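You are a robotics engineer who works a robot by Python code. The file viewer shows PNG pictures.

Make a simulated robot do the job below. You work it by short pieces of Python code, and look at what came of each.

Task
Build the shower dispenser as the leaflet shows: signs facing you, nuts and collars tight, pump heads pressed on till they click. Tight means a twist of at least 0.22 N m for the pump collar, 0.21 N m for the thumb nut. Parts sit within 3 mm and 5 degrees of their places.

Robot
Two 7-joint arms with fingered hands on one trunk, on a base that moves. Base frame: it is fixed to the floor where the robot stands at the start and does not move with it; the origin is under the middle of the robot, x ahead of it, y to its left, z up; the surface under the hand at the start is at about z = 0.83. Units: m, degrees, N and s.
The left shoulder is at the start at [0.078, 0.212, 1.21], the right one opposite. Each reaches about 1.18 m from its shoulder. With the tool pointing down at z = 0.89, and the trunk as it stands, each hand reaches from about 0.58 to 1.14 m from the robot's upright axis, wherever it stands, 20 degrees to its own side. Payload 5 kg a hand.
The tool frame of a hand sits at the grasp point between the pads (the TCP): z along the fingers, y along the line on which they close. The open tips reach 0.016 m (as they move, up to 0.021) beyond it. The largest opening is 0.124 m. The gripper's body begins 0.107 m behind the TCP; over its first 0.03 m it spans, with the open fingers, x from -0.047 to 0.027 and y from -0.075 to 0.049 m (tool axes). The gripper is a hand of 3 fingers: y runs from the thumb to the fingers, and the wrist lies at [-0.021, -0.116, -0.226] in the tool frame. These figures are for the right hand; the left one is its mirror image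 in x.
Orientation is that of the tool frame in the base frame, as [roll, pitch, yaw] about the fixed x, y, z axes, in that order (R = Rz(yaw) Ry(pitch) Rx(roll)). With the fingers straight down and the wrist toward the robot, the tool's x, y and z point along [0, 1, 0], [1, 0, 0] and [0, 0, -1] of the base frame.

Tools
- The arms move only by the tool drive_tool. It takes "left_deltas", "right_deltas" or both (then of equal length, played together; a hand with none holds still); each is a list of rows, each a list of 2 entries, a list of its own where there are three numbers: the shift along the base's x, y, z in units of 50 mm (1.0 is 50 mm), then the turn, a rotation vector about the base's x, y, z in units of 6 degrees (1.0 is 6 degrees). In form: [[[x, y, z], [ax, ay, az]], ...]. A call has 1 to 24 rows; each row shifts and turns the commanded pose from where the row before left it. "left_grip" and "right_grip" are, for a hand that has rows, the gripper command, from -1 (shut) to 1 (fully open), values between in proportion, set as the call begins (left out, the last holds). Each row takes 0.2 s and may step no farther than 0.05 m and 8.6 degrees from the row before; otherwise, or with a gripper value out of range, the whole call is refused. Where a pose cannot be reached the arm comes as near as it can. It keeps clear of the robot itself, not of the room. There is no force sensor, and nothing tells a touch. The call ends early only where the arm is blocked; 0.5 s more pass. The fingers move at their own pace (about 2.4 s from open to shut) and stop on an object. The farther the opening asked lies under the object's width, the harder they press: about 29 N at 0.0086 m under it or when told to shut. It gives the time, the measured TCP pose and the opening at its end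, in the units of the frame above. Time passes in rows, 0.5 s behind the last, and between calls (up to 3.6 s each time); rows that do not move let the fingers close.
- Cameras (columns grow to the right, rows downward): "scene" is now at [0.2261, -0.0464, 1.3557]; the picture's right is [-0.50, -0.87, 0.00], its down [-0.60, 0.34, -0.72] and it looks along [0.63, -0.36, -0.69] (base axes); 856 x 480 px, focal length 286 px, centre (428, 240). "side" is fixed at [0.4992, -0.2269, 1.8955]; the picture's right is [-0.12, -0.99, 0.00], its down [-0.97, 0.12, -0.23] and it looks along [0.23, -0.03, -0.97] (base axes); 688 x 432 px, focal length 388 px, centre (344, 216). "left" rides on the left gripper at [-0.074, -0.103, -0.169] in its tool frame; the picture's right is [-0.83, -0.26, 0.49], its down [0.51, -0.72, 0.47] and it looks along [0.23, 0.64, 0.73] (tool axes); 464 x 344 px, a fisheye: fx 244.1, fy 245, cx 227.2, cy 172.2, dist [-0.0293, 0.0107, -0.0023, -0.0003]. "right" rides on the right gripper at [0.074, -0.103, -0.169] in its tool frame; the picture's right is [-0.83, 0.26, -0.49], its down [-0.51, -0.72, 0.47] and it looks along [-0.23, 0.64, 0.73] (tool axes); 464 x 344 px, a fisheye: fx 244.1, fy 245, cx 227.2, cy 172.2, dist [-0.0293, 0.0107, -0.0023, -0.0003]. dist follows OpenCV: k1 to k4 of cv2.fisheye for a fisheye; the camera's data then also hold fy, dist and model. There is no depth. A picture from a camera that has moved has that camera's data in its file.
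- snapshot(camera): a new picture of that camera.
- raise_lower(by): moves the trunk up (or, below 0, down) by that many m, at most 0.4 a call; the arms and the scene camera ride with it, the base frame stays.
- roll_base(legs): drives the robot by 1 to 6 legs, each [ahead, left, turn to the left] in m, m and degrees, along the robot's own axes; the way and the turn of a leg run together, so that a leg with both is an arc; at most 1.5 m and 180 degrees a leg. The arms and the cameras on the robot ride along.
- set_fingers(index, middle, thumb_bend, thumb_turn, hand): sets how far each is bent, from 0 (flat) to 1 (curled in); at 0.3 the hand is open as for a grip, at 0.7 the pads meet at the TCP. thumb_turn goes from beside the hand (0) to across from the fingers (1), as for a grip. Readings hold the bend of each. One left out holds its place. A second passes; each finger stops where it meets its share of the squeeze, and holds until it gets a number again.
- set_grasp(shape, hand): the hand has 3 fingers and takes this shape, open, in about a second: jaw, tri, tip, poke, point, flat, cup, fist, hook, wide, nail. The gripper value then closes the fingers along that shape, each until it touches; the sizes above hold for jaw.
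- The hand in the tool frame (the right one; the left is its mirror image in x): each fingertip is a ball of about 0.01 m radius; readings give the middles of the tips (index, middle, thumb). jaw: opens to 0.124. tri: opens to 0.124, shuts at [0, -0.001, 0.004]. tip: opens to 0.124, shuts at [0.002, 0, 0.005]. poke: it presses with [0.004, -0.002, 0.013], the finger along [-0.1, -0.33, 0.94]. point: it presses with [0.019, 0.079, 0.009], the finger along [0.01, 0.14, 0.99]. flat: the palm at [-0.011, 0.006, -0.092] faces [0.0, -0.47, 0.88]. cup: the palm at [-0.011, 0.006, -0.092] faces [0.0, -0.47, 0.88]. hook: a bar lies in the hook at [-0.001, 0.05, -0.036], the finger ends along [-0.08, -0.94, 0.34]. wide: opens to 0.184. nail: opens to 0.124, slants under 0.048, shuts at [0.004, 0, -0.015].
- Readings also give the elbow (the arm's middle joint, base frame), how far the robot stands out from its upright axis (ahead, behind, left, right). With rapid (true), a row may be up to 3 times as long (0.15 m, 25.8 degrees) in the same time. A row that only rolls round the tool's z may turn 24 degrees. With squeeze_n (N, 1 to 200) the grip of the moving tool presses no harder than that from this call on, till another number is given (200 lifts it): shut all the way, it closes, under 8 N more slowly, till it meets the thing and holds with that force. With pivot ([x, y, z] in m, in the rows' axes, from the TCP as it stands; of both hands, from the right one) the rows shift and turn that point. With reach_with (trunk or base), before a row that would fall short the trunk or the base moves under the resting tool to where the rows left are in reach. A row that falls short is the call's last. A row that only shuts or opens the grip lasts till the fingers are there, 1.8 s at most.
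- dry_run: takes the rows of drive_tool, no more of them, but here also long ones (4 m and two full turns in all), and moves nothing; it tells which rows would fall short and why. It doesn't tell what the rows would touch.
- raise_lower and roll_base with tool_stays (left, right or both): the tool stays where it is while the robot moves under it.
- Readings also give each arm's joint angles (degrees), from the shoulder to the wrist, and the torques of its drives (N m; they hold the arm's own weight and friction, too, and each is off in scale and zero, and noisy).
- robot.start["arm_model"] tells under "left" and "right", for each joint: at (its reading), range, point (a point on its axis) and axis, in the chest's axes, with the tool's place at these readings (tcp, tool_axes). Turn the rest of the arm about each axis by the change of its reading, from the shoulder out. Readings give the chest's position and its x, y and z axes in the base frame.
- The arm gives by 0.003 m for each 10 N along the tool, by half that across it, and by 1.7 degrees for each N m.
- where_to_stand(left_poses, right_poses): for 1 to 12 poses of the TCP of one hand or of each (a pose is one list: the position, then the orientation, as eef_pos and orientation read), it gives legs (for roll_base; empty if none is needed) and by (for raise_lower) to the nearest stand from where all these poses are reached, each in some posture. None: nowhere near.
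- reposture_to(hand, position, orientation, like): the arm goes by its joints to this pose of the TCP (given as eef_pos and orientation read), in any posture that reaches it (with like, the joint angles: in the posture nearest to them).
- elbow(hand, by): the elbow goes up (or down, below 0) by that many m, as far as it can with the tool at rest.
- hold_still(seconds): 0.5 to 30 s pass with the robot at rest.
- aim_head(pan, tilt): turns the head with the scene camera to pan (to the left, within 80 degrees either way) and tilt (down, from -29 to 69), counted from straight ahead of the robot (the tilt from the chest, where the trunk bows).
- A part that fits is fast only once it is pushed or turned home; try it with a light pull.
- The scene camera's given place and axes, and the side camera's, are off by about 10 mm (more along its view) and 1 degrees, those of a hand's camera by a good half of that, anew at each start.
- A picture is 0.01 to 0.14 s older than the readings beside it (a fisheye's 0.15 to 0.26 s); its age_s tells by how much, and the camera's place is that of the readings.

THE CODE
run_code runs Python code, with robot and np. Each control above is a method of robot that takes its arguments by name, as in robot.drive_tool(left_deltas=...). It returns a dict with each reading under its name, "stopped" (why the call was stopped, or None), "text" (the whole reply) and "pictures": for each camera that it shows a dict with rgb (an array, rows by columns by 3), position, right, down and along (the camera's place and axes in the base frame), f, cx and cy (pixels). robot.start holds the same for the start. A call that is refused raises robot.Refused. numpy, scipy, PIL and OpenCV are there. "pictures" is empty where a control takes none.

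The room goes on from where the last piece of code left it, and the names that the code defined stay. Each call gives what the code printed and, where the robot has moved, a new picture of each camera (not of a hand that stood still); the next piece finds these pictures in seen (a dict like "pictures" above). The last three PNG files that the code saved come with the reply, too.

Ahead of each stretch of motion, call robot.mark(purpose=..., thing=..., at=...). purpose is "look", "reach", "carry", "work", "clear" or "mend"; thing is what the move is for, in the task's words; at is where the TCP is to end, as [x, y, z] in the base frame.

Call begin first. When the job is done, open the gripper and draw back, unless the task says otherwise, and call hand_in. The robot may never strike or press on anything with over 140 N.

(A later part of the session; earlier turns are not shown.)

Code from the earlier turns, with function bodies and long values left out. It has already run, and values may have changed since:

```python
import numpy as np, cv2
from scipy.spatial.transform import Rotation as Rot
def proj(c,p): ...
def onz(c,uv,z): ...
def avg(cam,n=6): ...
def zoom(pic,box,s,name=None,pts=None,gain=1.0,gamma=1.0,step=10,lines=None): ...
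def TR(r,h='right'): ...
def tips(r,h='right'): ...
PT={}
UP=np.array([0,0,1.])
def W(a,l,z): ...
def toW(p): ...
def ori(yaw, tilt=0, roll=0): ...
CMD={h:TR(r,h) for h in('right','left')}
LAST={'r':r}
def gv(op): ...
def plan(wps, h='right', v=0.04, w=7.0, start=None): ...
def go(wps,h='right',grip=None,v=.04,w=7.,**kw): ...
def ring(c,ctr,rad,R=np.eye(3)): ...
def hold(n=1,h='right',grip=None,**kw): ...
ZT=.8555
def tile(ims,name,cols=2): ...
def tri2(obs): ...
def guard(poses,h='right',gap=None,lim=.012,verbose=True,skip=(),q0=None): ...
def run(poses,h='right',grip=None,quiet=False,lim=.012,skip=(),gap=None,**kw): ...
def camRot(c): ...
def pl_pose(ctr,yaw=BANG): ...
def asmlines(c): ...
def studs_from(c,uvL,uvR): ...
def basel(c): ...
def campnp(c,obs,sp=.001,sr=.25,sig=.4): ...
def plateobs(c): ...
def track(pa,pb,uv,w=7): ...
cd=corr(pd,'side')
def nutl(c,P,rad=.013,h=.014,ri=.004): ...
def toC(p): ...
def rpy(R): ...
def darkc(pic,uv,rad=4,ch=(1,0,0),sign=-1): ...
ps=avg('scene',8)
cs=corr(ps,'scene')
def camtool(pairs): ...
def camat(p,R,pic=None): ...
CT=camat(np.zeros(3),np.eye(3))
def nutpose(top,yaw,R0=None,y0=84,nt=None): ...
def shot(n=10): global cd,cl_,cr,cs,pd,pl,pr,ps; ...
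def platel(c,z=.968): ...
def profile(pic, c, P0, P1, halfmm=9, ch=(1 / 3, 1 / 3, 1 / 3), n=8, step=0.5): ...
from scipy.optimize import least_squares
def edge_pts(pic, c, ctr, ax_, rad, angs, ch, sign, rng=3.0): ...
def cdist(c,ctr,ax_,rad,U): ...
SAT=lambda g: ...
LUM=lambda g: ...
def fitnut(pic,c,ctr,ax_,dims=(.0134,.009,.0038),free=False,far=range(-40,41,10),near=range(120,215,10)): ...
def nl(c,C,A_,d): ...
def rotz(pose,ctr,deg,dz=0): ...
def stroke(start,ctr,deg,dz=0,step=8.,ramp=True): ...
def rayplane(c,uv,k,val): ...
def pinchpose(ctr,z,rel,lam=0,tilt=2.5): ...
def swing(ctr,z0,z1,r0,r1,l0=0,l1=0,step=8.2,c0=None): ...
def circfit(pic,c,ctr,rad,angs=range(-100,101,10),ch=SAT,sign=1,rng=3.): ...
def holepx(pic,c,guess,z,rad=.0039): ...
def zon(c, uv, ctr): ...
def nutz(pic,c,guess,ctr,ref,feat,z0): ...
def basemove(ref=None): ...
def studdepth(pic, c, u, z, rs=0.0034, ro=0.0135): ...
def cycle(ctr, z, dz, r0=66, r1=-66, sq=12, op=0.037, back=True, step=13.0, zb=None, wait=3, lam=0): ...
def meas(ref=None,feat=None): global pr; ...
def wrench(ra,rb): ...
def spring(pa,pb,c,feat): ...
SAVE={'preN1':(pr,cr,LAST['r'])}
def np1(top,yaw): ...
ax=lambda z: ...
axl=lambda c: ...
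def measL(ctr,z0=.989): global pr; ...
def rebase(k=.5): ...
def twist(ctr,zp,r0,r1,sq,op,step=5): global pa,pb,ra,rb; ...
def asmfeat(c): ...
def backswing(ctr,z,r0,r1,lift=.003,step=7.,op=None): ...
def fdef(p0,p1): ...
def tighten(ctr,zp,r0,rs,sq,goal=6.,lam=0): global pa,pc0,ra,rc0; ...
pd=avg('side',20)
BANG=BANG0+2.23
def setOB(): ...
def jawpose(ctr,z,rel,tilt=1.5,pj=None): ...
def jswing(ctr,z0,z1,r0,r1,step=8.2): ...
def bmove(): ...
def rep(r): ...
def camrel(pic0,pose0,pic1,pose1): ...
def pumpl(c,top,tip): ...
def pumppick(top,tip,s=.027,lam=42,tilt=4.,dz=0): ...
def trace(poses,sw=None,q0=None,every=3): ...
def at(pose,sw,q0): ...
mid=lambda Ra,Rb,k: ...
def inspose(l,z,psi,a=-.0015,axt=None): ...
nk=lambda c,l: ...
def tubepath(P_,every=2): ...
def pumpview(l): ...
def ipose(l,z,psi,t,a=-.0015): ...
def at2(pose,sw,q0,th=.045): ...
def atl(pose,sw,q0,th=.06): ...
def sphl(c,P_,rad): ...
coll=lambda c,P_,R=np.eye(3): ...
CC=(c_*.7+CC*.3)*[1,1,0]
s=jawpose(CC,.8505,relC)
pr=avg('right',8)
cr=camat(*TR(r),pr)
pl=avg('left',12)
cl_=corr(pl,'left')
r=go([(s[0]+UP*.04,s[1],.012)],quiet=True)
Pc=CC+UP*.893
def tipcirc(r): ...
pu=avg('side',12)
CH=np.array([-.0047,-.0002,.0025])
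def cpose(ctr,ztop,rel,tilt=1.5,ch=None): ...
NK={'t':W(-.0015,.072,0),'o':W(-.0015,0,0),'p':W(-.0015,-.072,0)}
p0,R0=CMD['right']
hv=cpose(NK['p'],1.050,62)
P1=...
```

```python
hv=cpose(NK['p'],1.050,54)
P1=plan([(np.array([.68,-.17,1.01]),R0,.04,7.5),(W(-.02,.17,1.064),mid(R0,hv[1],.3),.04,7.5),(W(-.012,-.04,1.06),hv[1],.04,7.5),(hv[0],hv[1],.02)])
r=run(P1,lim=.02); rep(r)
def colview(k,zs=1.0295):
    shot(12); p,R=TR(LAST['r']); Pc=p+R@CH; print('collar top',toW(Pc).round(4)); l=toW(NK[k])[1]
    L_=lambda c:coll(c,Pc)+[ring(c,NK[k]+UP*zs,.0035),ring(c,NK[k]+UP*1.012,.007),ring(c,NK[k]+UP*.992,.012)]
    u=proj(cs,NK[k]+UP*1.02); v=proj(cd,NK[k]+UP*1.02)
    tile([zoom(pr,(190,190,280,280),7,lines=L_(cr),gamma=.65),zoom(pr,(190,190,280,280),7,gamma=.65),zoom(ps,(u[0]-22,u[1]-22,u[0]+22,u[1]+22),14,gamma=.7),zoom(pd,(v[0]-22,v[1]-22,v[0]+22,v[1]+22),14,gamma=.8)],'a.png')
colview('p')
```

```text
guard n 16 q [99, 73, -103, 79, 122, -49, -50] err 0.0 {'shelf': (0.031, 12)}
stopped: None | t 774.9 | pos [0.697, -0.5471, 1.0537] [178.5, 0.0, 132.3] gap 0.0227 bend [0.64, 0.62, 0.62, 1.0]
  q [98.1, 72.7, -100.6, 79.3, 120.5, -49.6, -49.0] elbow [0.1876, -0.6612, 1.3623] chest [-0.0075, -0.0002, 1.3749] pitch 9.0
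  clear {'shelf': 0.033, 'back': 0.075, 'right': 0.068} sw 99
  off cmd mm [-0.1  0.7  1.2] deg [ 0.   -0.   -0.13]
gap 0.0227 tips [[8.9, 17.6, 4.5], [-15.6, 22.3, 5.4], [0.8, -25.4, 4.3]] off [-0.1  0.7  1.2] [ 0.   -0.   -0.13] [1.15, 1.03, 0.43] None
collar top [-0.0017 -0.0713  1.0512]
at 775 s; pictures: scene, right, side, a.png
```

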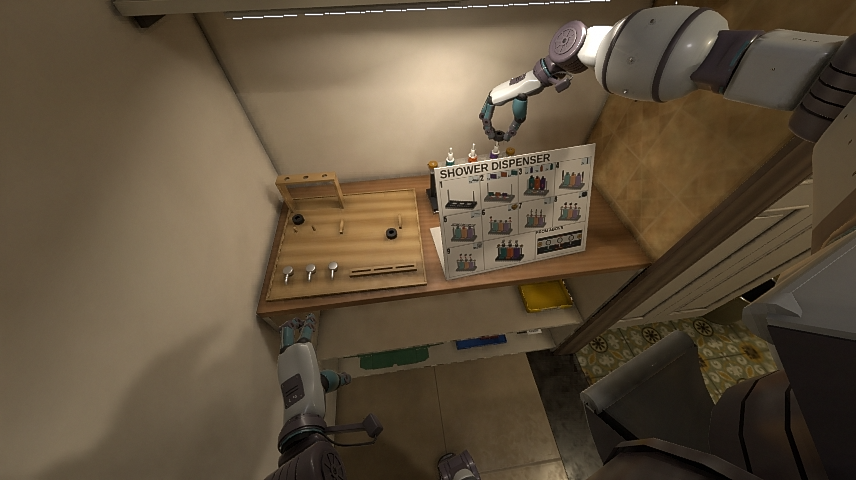

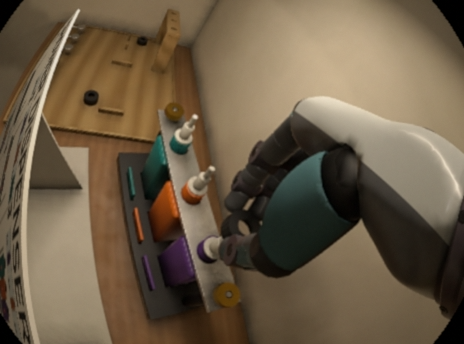

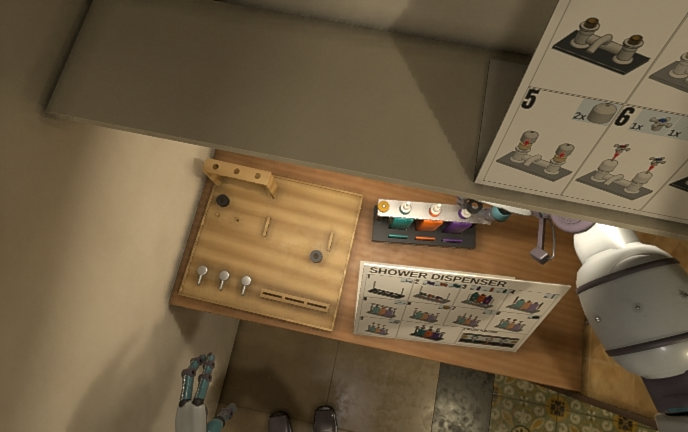

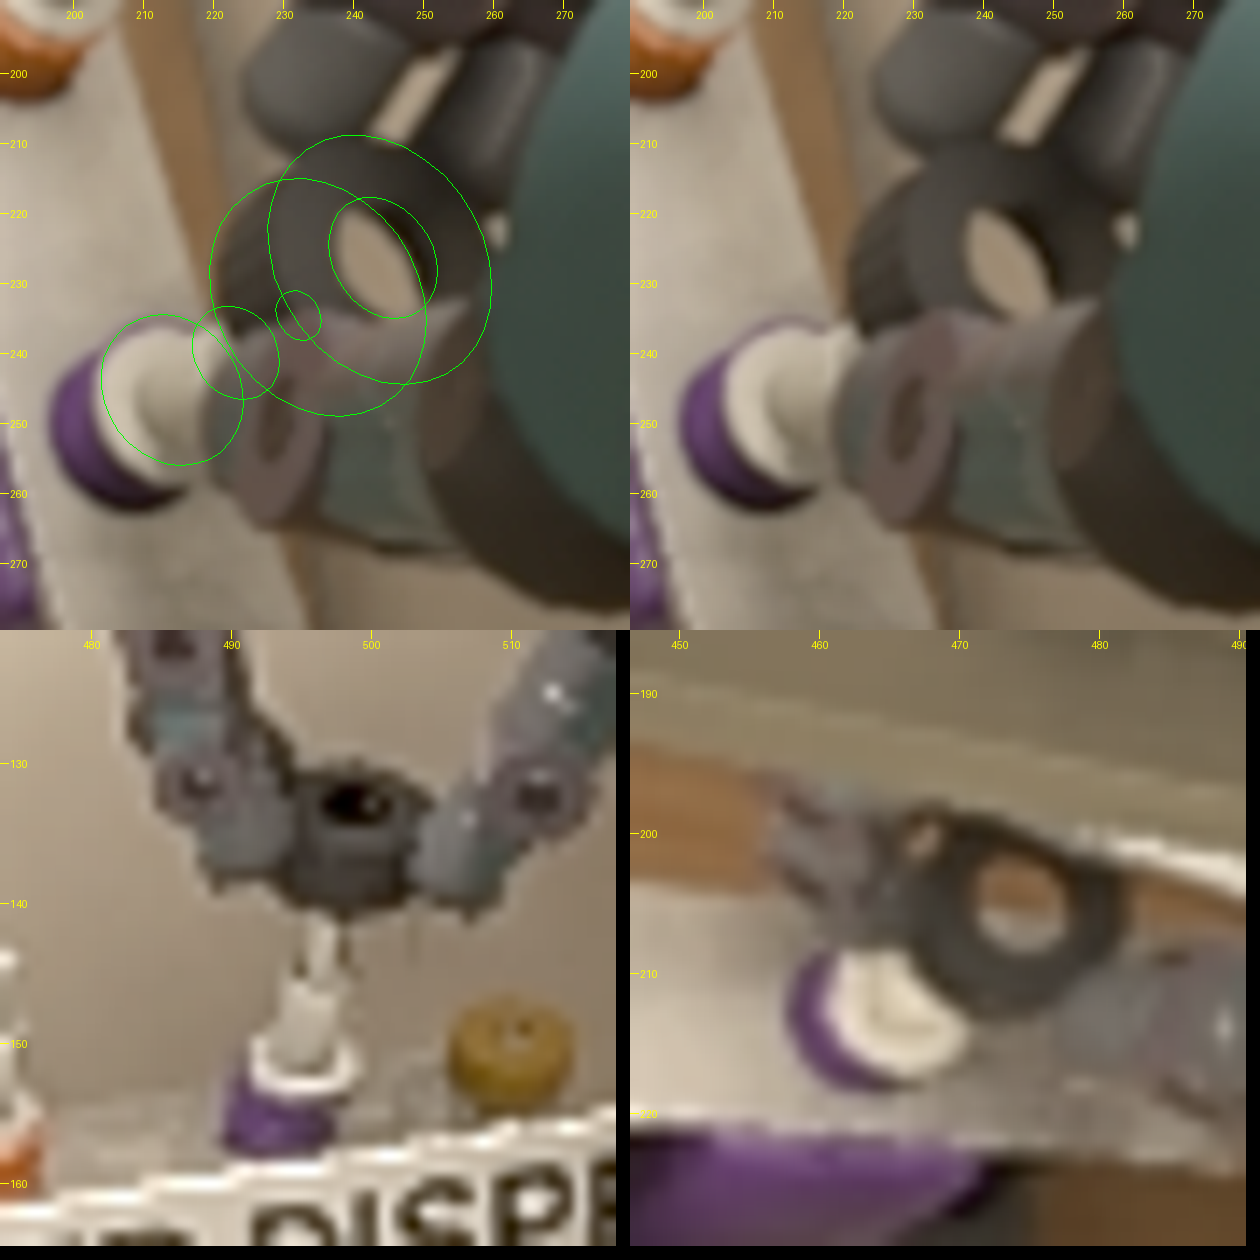

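```python
H,res=tri2([(cr,(244.8,227.3)),(cs,(499.0,132.9)),(cd,(474.6,205.0))]); print('hole',toW(H).round(4),res); p,R=TR(LAST['r']); print('in tool',(R.T@(H-p)).round(4))
H2,res=tri2([(cs,(499.0,132.9)),(cd,(474.6,205.0))]); print('hole2',toW(H2).round(4),res)
print('stem side',toW(onz(cd,(471.0,207.9),1.0295)).round(4),'flange right',toW(onz(cr,(213.3,247.4),.992)).round(4),'flange side',toW(onz(cd,(465.8,212.3),.992)).round(4))
print('hole side at z',[toW(onz(cd,(474.6,205.0),z)).round(4) for z in (1.049,1.052)])
print('hole right at z',[toW(onz(cr,(244.8,227.3),z)).round(4) for z in (1.049,1.052)])
```

```text
hole [-0.0024 -0.0727  1.0527] [array([ 0.4, -0.1]), array([0. , 0.3]), array([-0.1,  0.2])]
in tool [-0.005  -0.0016  0.0009]
hole2 [-0.0019 -0.0727  1.0533] [array([ 0., -0.]), array([-0., -0.])]
stem side [-0.0022 -0.0723  1.0295] flange right [-0.0035 -0.0742  0.992 ] flange side [-0.003 -0.072  0.992]
hole side at z [array([-0.0006, -0.0741,  1.049 ]), array([-0.0015, -0.0731,  1.052 ])]
hole right at z [array([ 0.0001, -0.0718,  1.049 ]), array([-0.0023, -0.0725,  1.052 ])]
at 775 s; pictures: none, as the robot has not moved
```

```python
CH=np.array([-.005,-.0015,.001])
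p0,R0=CMD['right']; print(toW(p0+R0@CH))
cen=W(-.0019,-.0728,0)
s=cpose(cen,1.008,54)
r=go([(cpose(cen,1.02,54)[0],s[1],.010),(s[0],s[1],.005)],quiet=True); rep(r); colview('p')
```

```text
[-0.002  -0.0733  1.0515]
gap 0.0228 tips [[8.9, 17.6, 4.5], [-15.6, 22.3, 5.4], [0.8, -25.4, 4.3]] off [-0.1 -1.9  0.6] [-0.21  0.08 -0.13] [1.06, 1.05, 0.26] None
collar top [-0.0016 -0.0747  1.0086]
at 777 s; pictures: scene, right, side, a.png
```

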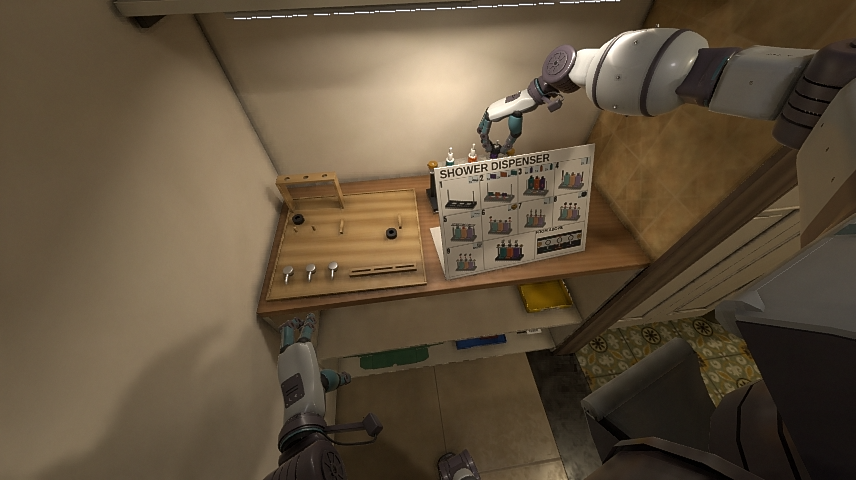

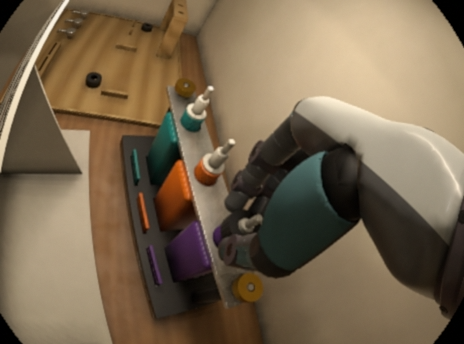

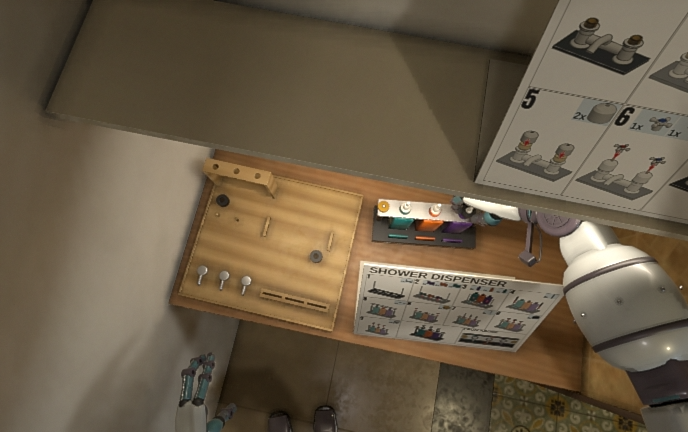

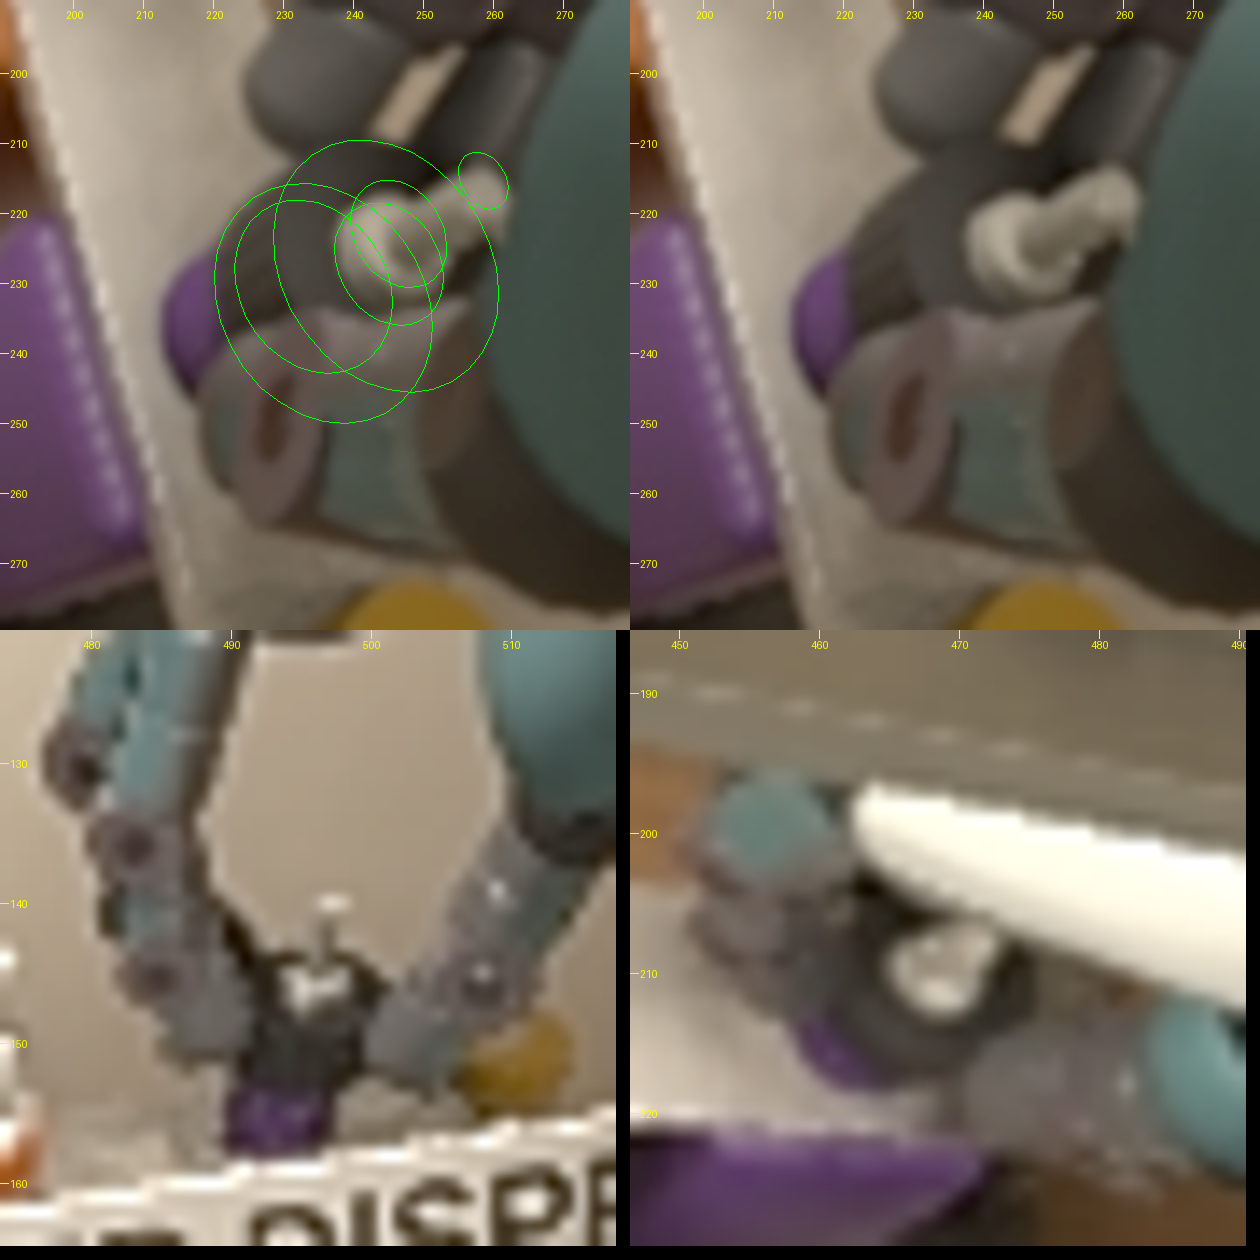

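```python
prA=pr; rA=LAST['r']
cen=W(-.0017,-.0723,0); s=cpose(cen,1.000,54)
r=go([(s[0],s[1],.003)],quiet=True); rep(r); colview('p'); wrench(r,rA)
def inhand(pa,pb): print('collar edge',(track(pa,pb,(224,222),6)[0]-(224,222)).round(2),'thumb',(track(pa,pb,(229,250),8)[0]-(229,250)).round(2),'index',(track(pa,pb,(228,198),7)[0]-(228,198)).round(2))
inhand(prA,pr); c=camat(*TR(rA)); 
def moved(pa,pb,c):
    ob=[]
    for P_ in [W(-.0015,0,1.029),W(-.0015,.072,1.029),W(0,.125,.986),W(0,-.125,.986),W(-.0015,-.072,1.029),W(-.0015,0,.992),W(-.0015,.072,.992),W(-.05,-.097,.865),W(-.05,-.047,.865),W(-.05,.025,.865),W(-.05,.097,.865),W(-.061,-.139,ZT),W(-.061,.139,ZT),PT['tray BR'],PT['foot BL']]:
        u=proj(c,P_)
        if 22<u[0]<440 and 22<u[1]<322 and not (u[0]>215 and 80<u[1]<275):
            u2,sc=track(pa,pb,u,7)
            if sc>.9: ob.append((P_,u2))
    return campnp(c,ob,sp=.01,sr=1,sig=.2)
_=moved(prA,pr,c)
```

```text
gap 0.0231 tips [[8.3, 18.4, 5.3], [-15.1, 21.2, 4.0], [0.8, -25.4, 4.3]] off [ 1.5 -0.3  4.2] [-0.22 -0.06 -0.13] [0.57, 0.74, 0.25] None
collar top [-0.0002 -0.0723  1.0042]
dtau [-2.99  0.32 -3.78  0.9  -0.49 -0.31 -0.01] F [-0.   0.2 -5.9] Mz -0.08 +- 0.11
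collar edge [ 0.68 -0.3 ] thumb [0.05 0.16] index [0.42 0.67]
pnp [ 0.5  1.1 -5.7] [-0.1   0.11 -0.02] res [ 0.1 -0.1 -0.1 -0.1 -0.2  0.3 -0.1 -0.   0.  -0.1 -0.  -0.1  0.1 -0.2  0.2 -0.1  0.1 -0.2  0.4  0.1  0.1 -0.1 -0.6  0.7  0.2 -0.1]
at 778 s; pictures: scene, right, side, a.png
```

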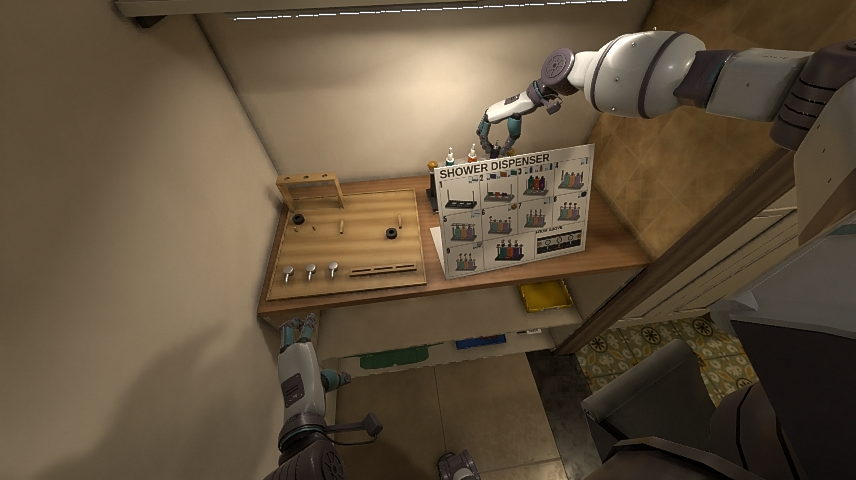

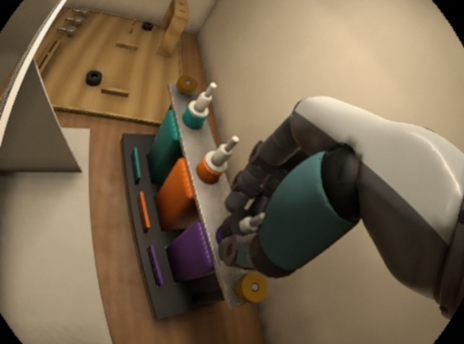

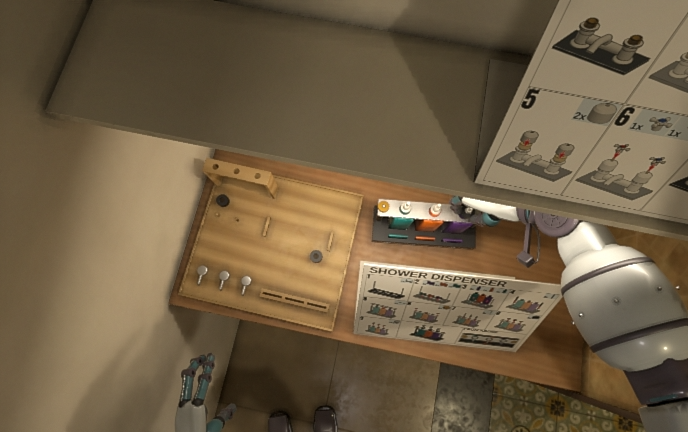

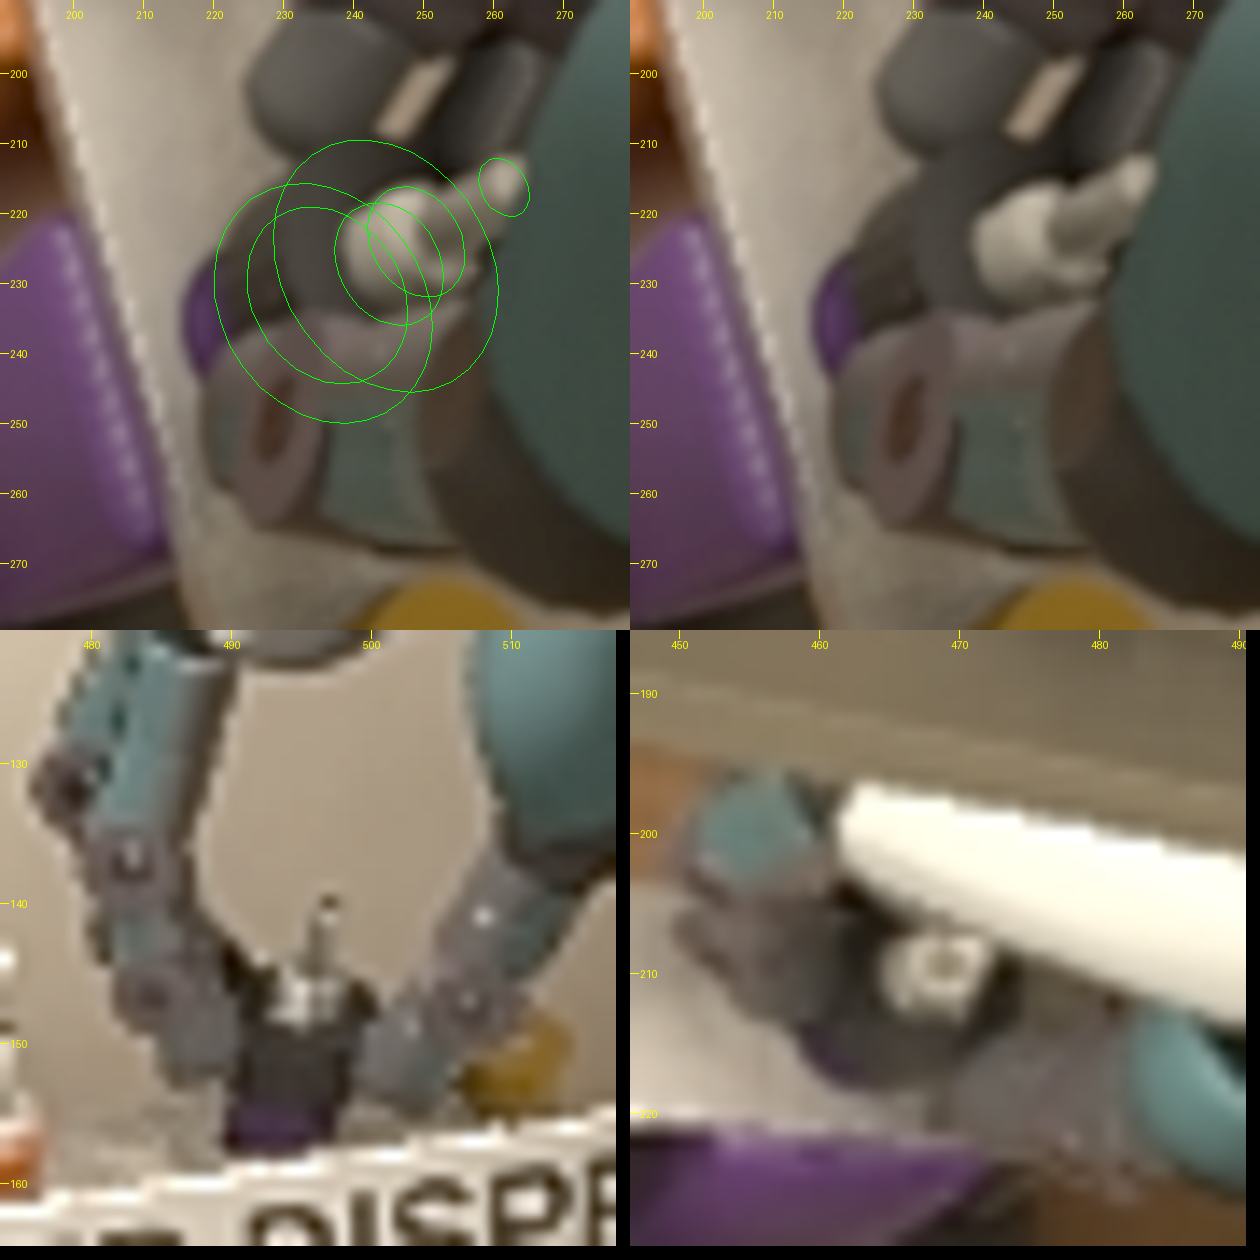

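```python
def cswing(ctr,z0,z1,r0,r1,step=8.2,ch=None,c0=None,ch0=None):
    n=int(np.ceil(abs(r1-r0)/step))+1; w=np.ones(n); w[0]=w[-1]=.5; s=np.cumsum(w)/w.sum(); c0=ctr if c0 is None else c0
    ch=CH if ch is None else ch; ch0=ch if ch0 is None else ch0
    return [cpose(c0+(ctr-c0)*k,z0+(z1-z0)*k,r0+(r1-r0)*k,ch=ch0+(ch-ch0)*k) for k in s]
robot.mark(purpose='work',thing='pump collar',at=cpose(cen,.995,0)[0].tolist())
psB=ps; rB=r
r=run(cswing(cen,1.000,.9995,54,-56),lim=.008,skip=('pumpP',)); rep(r); print(bmove()[2]); colview('p')
```

```text
guard n 15 q [100, 63, -111, 93, 51, -80, 107] err 0.0 {'pumpO': (0.022, 14)}
stopped: None | t 781.2 | pos [0.7074, -0.5517, 1.0043] [178.4, -0.3, 22.6] gap 0.0239 bend [0.64, 0.62, 0.61, 1.0]
  q [100.3, 63.2, -109.8, 92.9, 50.7, -79.7, 107.3] elbow [0.2571, -0.6223, 1.3646] chest [-0.0087, -0.001, 1.3749] pitch 8.8
  clear {'leaf': 0.095, 'shelf': 0.066, 'back': 0.069} sw 104
  off cmd mm [ 2.3 -0.6  3.8] deg [ 0.02 -0.32  0.17]
gap 0.0239 tips [[8.3, 18.4, 5.3], [-14.6, 22.1, 4.5], [-0.7, -23.5, 3.3]] off [ 2.3 -0.6  3.8] [ 0.02 -0.32  0.17] [0.05, -0.13, 0.16] None
[11.61, 1.65]
collar top [ 0.0007 -0.0725  1.0032]
at 781 s; pictures: scene, right, side, a.png
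```

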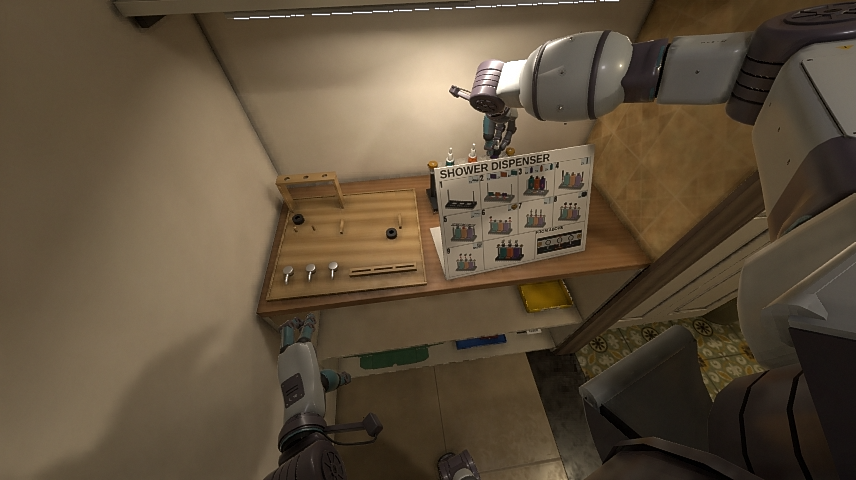

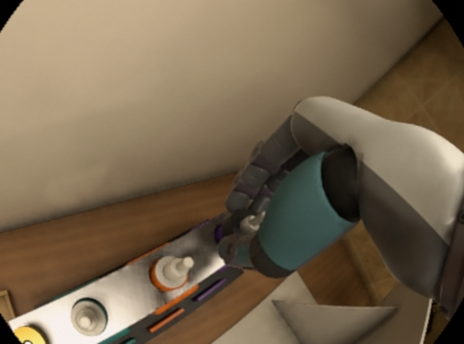

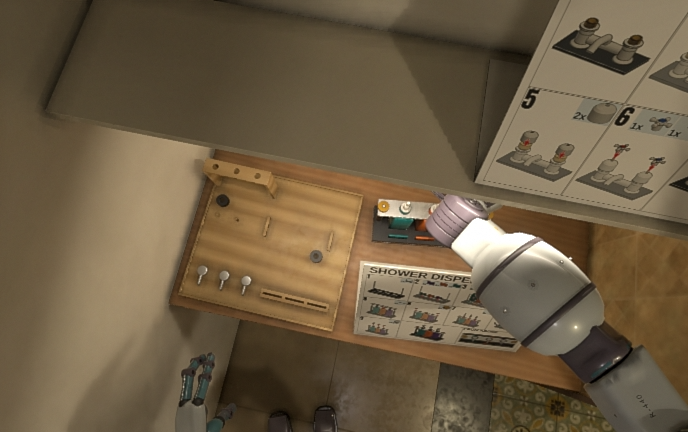

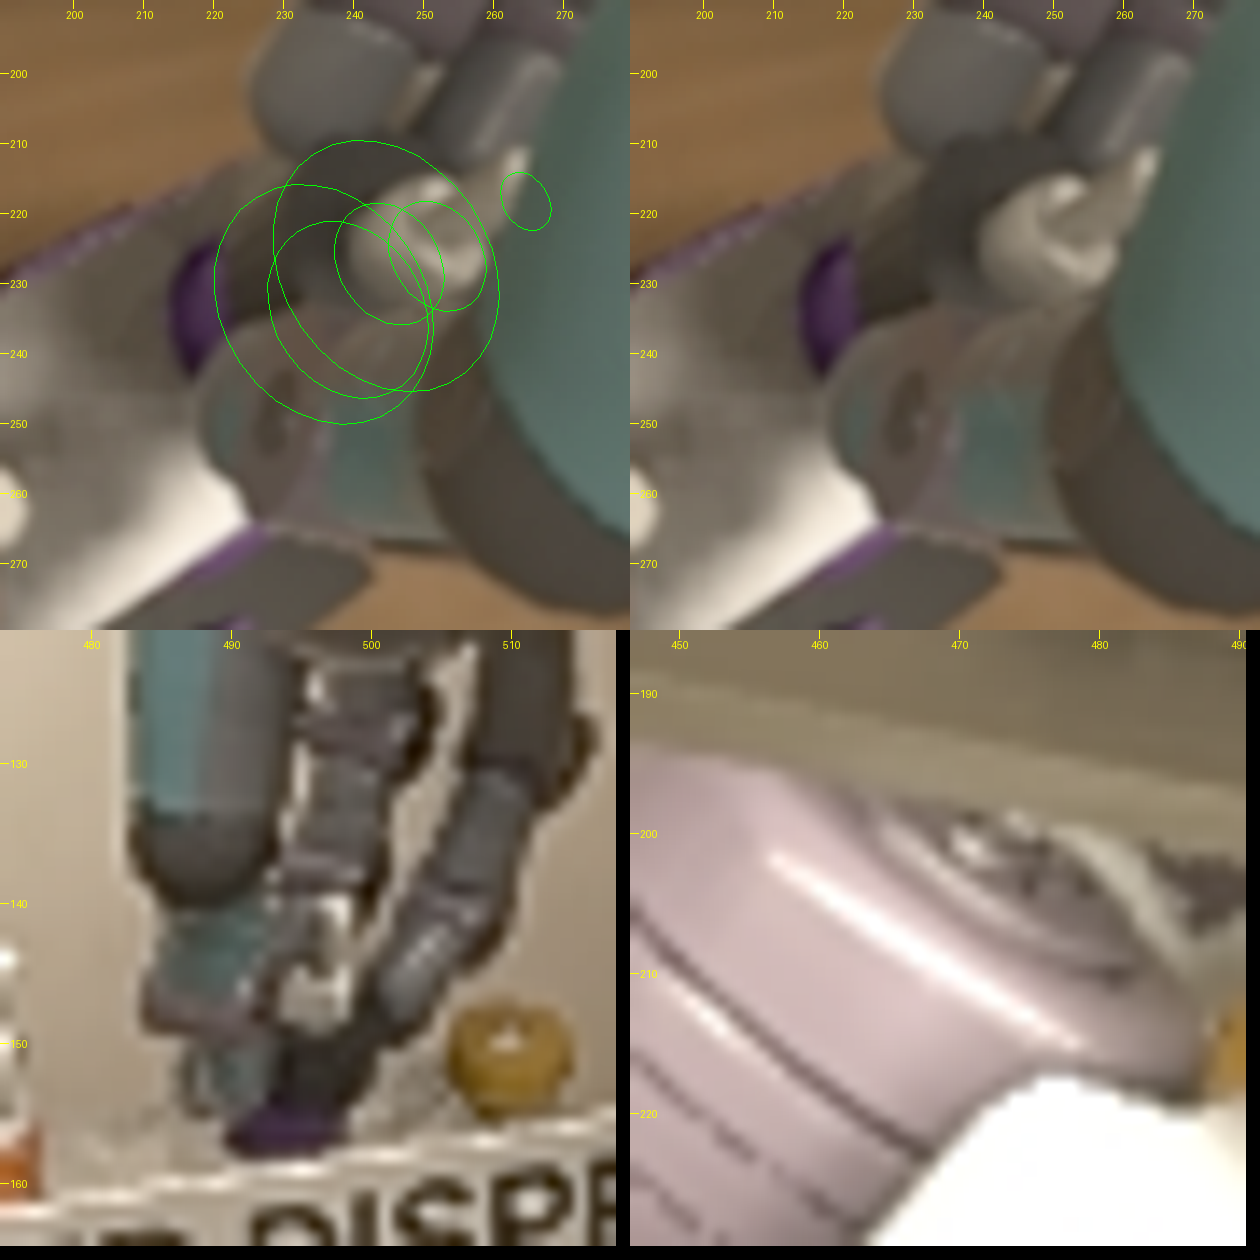

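```python
CHS=np.array([-.004,-.001,-.001])
def cback(ctr,z0,z1,r0,r1,op=.042,step=13,ch0=None,k='p'):
    P_=[CMD['right']]+cswing(ctr,z0,z1,r0,r1,step=step,ch=CHS,ch0=ch0)
    return run(P_,grip=gv(op),quiet=True,rapid=True,lim=.008,skip=('pump'+k.upper(),))
def cstroke(ctr,z0,z1,r0,r1,sq=10,step=13,k='p',wait=3):
    P_=[CMD['right']]*wait+cswing(ctr,z0,z1,r0,r1,step=step,ch=CHS)
    return run(P_,grip=-1,squeeze_n=sq,quiet=True,lim=.008,skip=('pump'+k.upper(),),**(dict(rapid=True) if step>8.5 else {}))
r=cback(cen,1.002,1.002,-56,62,ch0=CH); rep(r); colview('p')
```

```text
gap 0.0427 tips [[8.1, 30.8, 5.8], [-15.4, 29.9, 4.6], [-0.3, -31.3, 4.5]] off [ 0.7 -0.5  0.8] [ 0.14  0.01 -0.33] [1.21, 0.78, 0.37] None
collar top [-0.0002 -0.0735  1.0007]
at 785 s; pictures: scene, right, side, a.png
```

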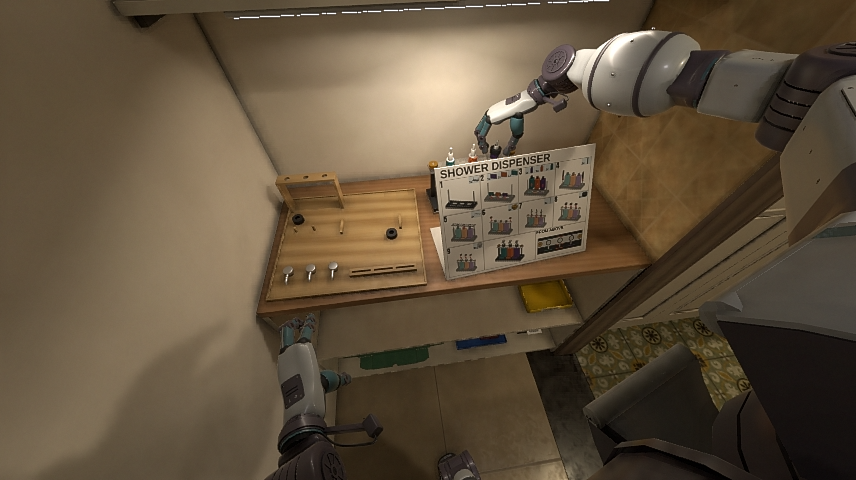

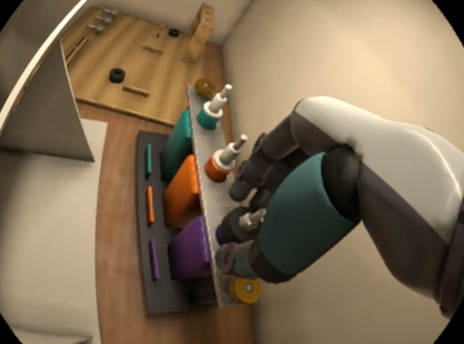

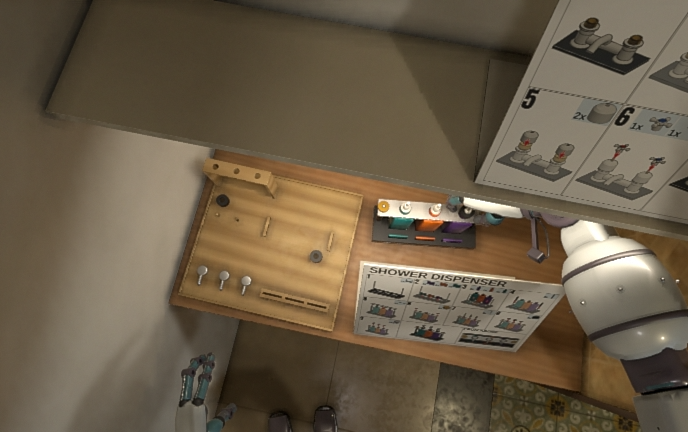

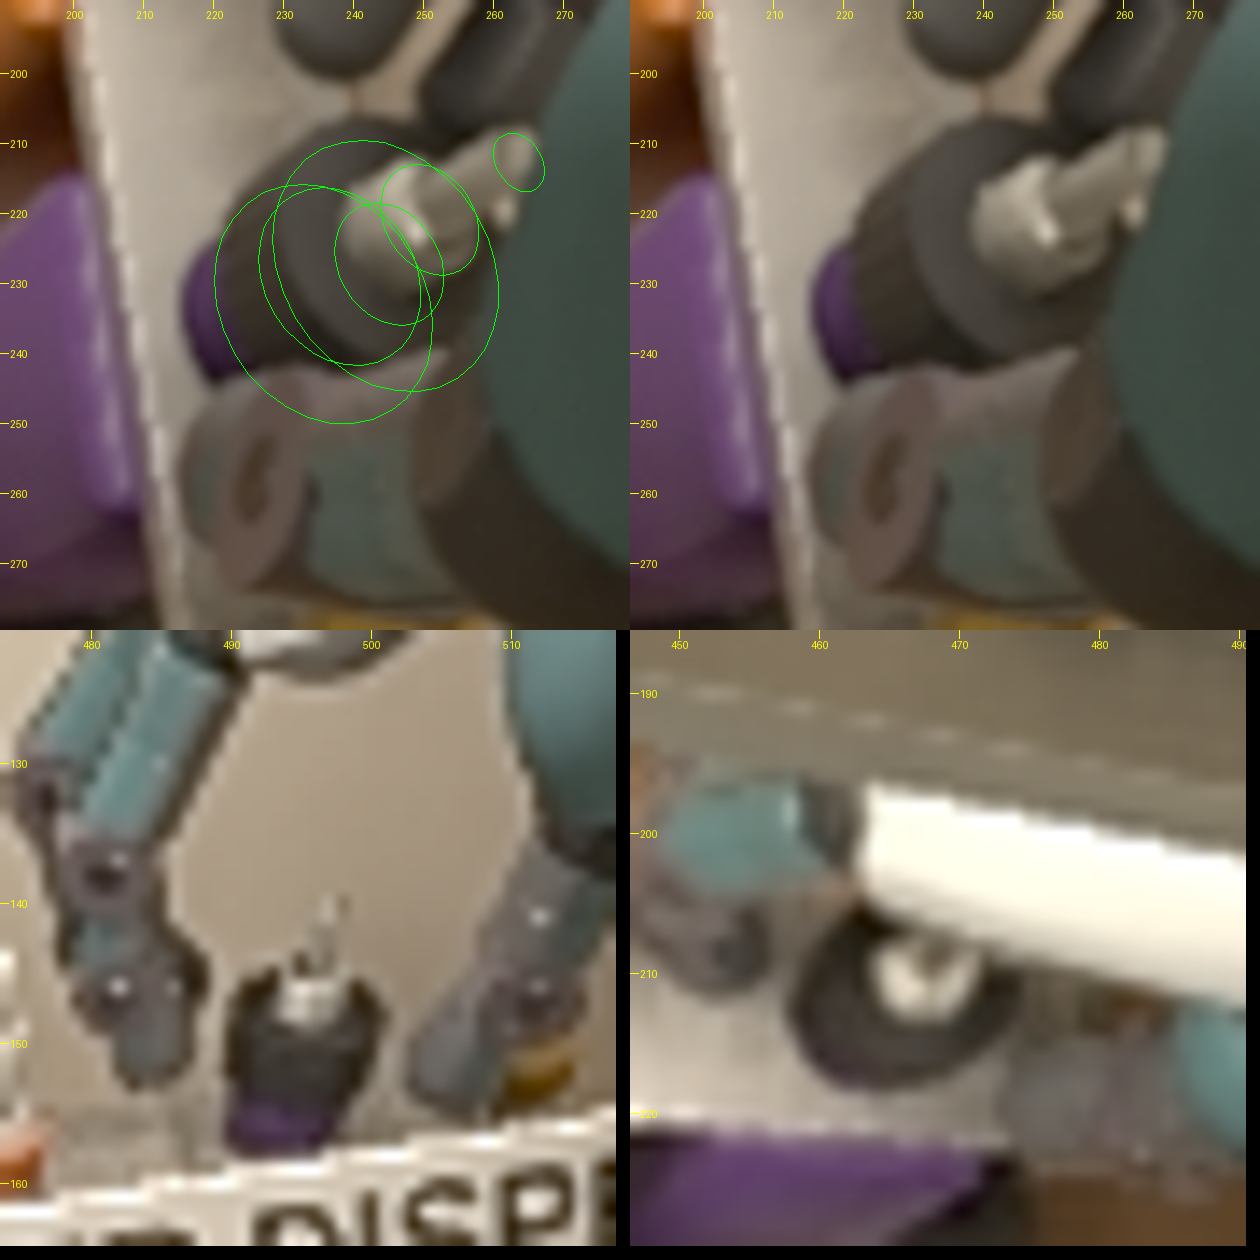

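```python
def colfit(pic,c,ctr,z0):
    # collar top height from the pump-body top (known z) and the collar's outline, all in the hand camera
    g=np.asarray(pic['rgb'],np.float32).mean(2); L=lambda g_:np.log(g_.mean(2)+8)
    # pump body's foot (hole rim, near side), collar's top rim (near side), collar's lower outline
    out={}
    for nm,rad,z,sg,angs in (('hole',.0072,z0,-1,range(140,221,10)),('rim',.0165,z0,-1,range(150,211,10))):
        U=edge_pts(pic,c,ctr+UP*z,UP,rad,list(angs),L,sg,2.5)
        s=least_squares(lambda x:cdist(c,ctr+UP*(z+x[0]),UP,rad,U),[0.],x_scale=.001,loss='soft_l1',f_scale=.3); out[nm]=round(z+s.x[0],4)
    return out
def stemrel(pic,c,ctr):
    # height read for the neck's foot on the plate, as a check on the camera's own height
    U=edge_pts(pic,c,ctr+UP*.972,UP,.012,list(range(150,211,10)),lambda g_:np.log(g_.mean(2)+8),1,3.)
    s=least_squares(lambda x:cdist(c,ctr+UP*(.972+x[0]),UP,.012,U),[0.],x_scale=.001,loss='soft_l1',f_scale=.3); return round(.972+s.x[0],4)
def colh(ctr,z0):
    global pr,cr
    pr=avg('right',10); cr=camat(*CMD['right']); o=colfit(pr,cr,ctr,z0); n=stemrel(pr,cr,ctr); print('collar',o,'foot',n,'rim-foot %.4f'%(o['rim']-n)); return o['rim']-n
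colh(cen,1.003)
r=cstroke(cen,1.002,.999,62,-62); rep(r)
r=cback(cen,1.001,1.001,-62,62); colh(cen,1.002); colview('p')
```

```text
collar {'hole': np.float64(1.0043), 'rim': np.float64(1.0038)} foot 0.9699 rim-foot 0.0339
gap 0.0266 tips [[7.3, 20.4, 4.9], [-14.8, 22.9, 4.7], [-0.1, -24.2, 2.5]] off [ 0.9 -1.1  1.9] [ 0.17 -0.58 -0.13] [-0.4, -0.25, 0.22] None
collar {'hole': np.float64(1.0042), 'rim': np.float64(1.0018)} foot 0.9688 rim-foot 0.0330
collar top [-0.0007 -0.0745  1.    ]
at 793 s; pictures: scene, side, a.png
```

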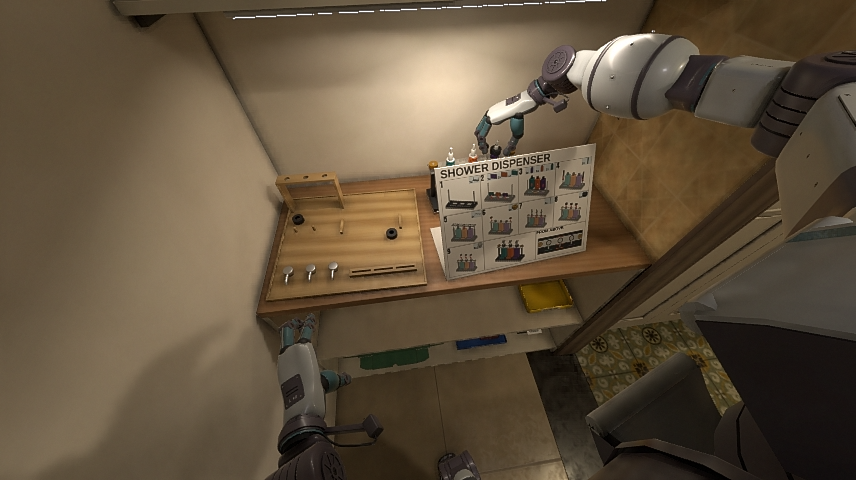

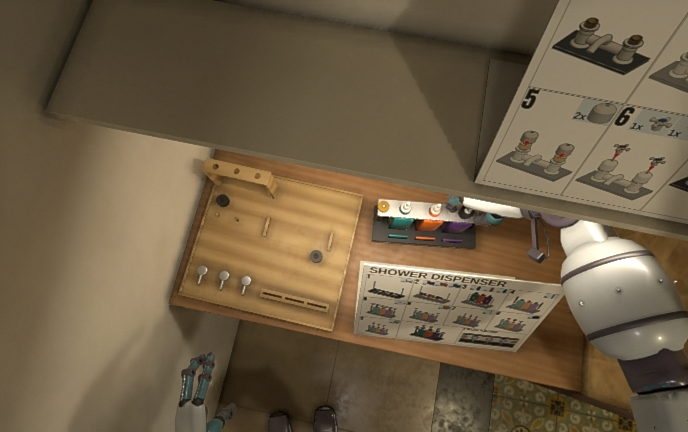

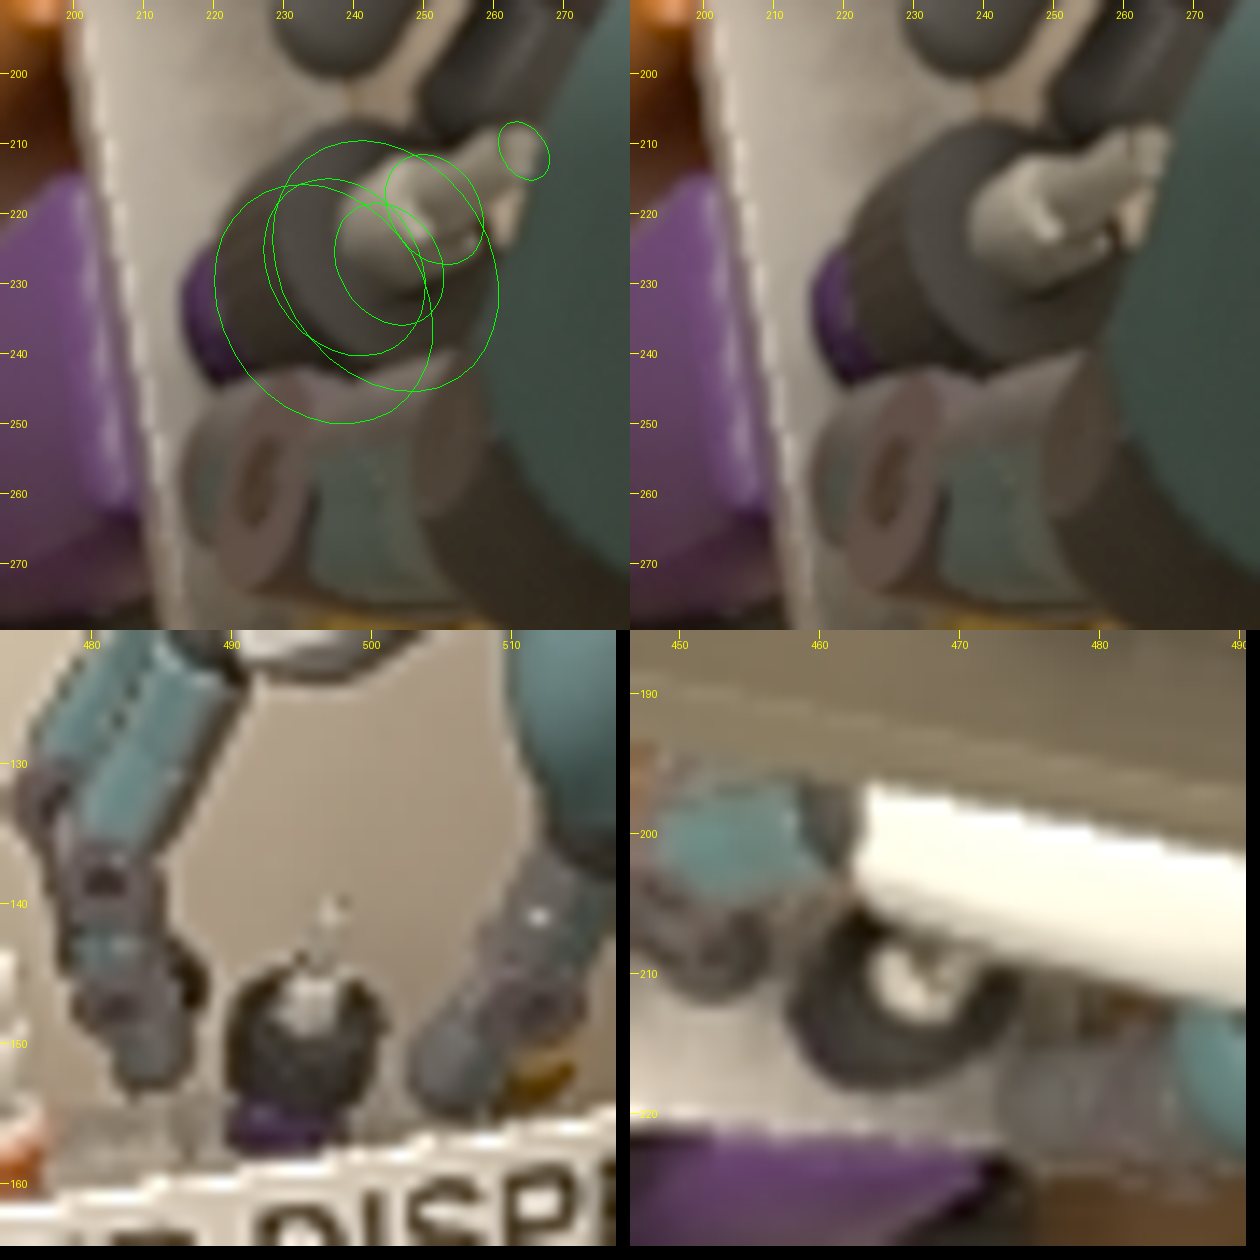

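```python
def rundown(ctr,z,n,k,dz=.001,sq=10,r0=62,r1=-62,zmin=.993):
    for i in range(n):
        r=cstroke(ctr,z,z-dz-.001,r0,r1,sq=sq,k=k); t=np.array(r['right_fingertips'])*1000; dg=np.degrees(Rot.from_matrix(TR(r)[1]@CMD['right'][1].T).as_rotvec())[2]
        print('t',r['clock'],'thumb x %.1f'%t[2,0],'gap',r['right_finger_gap'],'off',((TR(r)[0]-CMD['right'][0])*1000).round(1),'lag %.2f'%dg,r['right_joint torques'][4:],end=' ')
        if r['stopped'] or r['right_finger_gap']<.015 or np.linalg.norm(TR(r)[0]-CMD['right'][0])>.0055: print('ABORT'); return z,True
        z=max(z-dz,zmin); r=cback(ctr,z,z,r1,r0,k=k); h=colh(ctr,z+.001)
        if t[2,0]<-2.2 or dg>.45: print('resistance'); return z,True
    return z,False
zc,stop=rundown(cen,1.001,4,'p'); print(zc,bmove()[2]); colview('p')
```

```text
t 797.3 thumb x 1.3 gap 0.0238 off [ 0.5 -0.6  2.7] lag -0.63 [-0.04, -0.01, 0.1] collar {'hole': np.float64(1.0036), 'rim': np.float64(1.002)} foot 0.9695 rim-foot 0.0325
t 805.0 thumb x 1.1 gap 0.0247 off [ 0.5 -0.4  2.3] lag -0.33 [-0.58, -0.16, 0.24] collar {'hole': np.float64(1.0025), 'rim': np.float64(1.0006)} foot 0.9694 rim-foot 0.0312
t 813.0 thumb x 0.7 gap 0.0233 off [ 2.5 -0.   2.5] lag -0.23 [-0.33, -0.56, 0.1] collar {'hole': np.float64(1.0017), 'rim': np.float64(0.9992)} foot 0.9688 rim-foot 0.0304
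t 820.9 thumb x 0.0 gap 0.0249 off [ 1.9 -1.5  1.8] lag -0.13 [-0.49, -0.32, 0.11] collar {'hole': np.float64(1.0004), 'rim': np.float64(0.9992)} foot 0.9704 rim-foot 0.0288
0.9969999999999999 [3.13, 4.4]
collar top [ 0.0002 -0.074   0.9959]
at 825 s; pictures: scene, right, side, a.png
```

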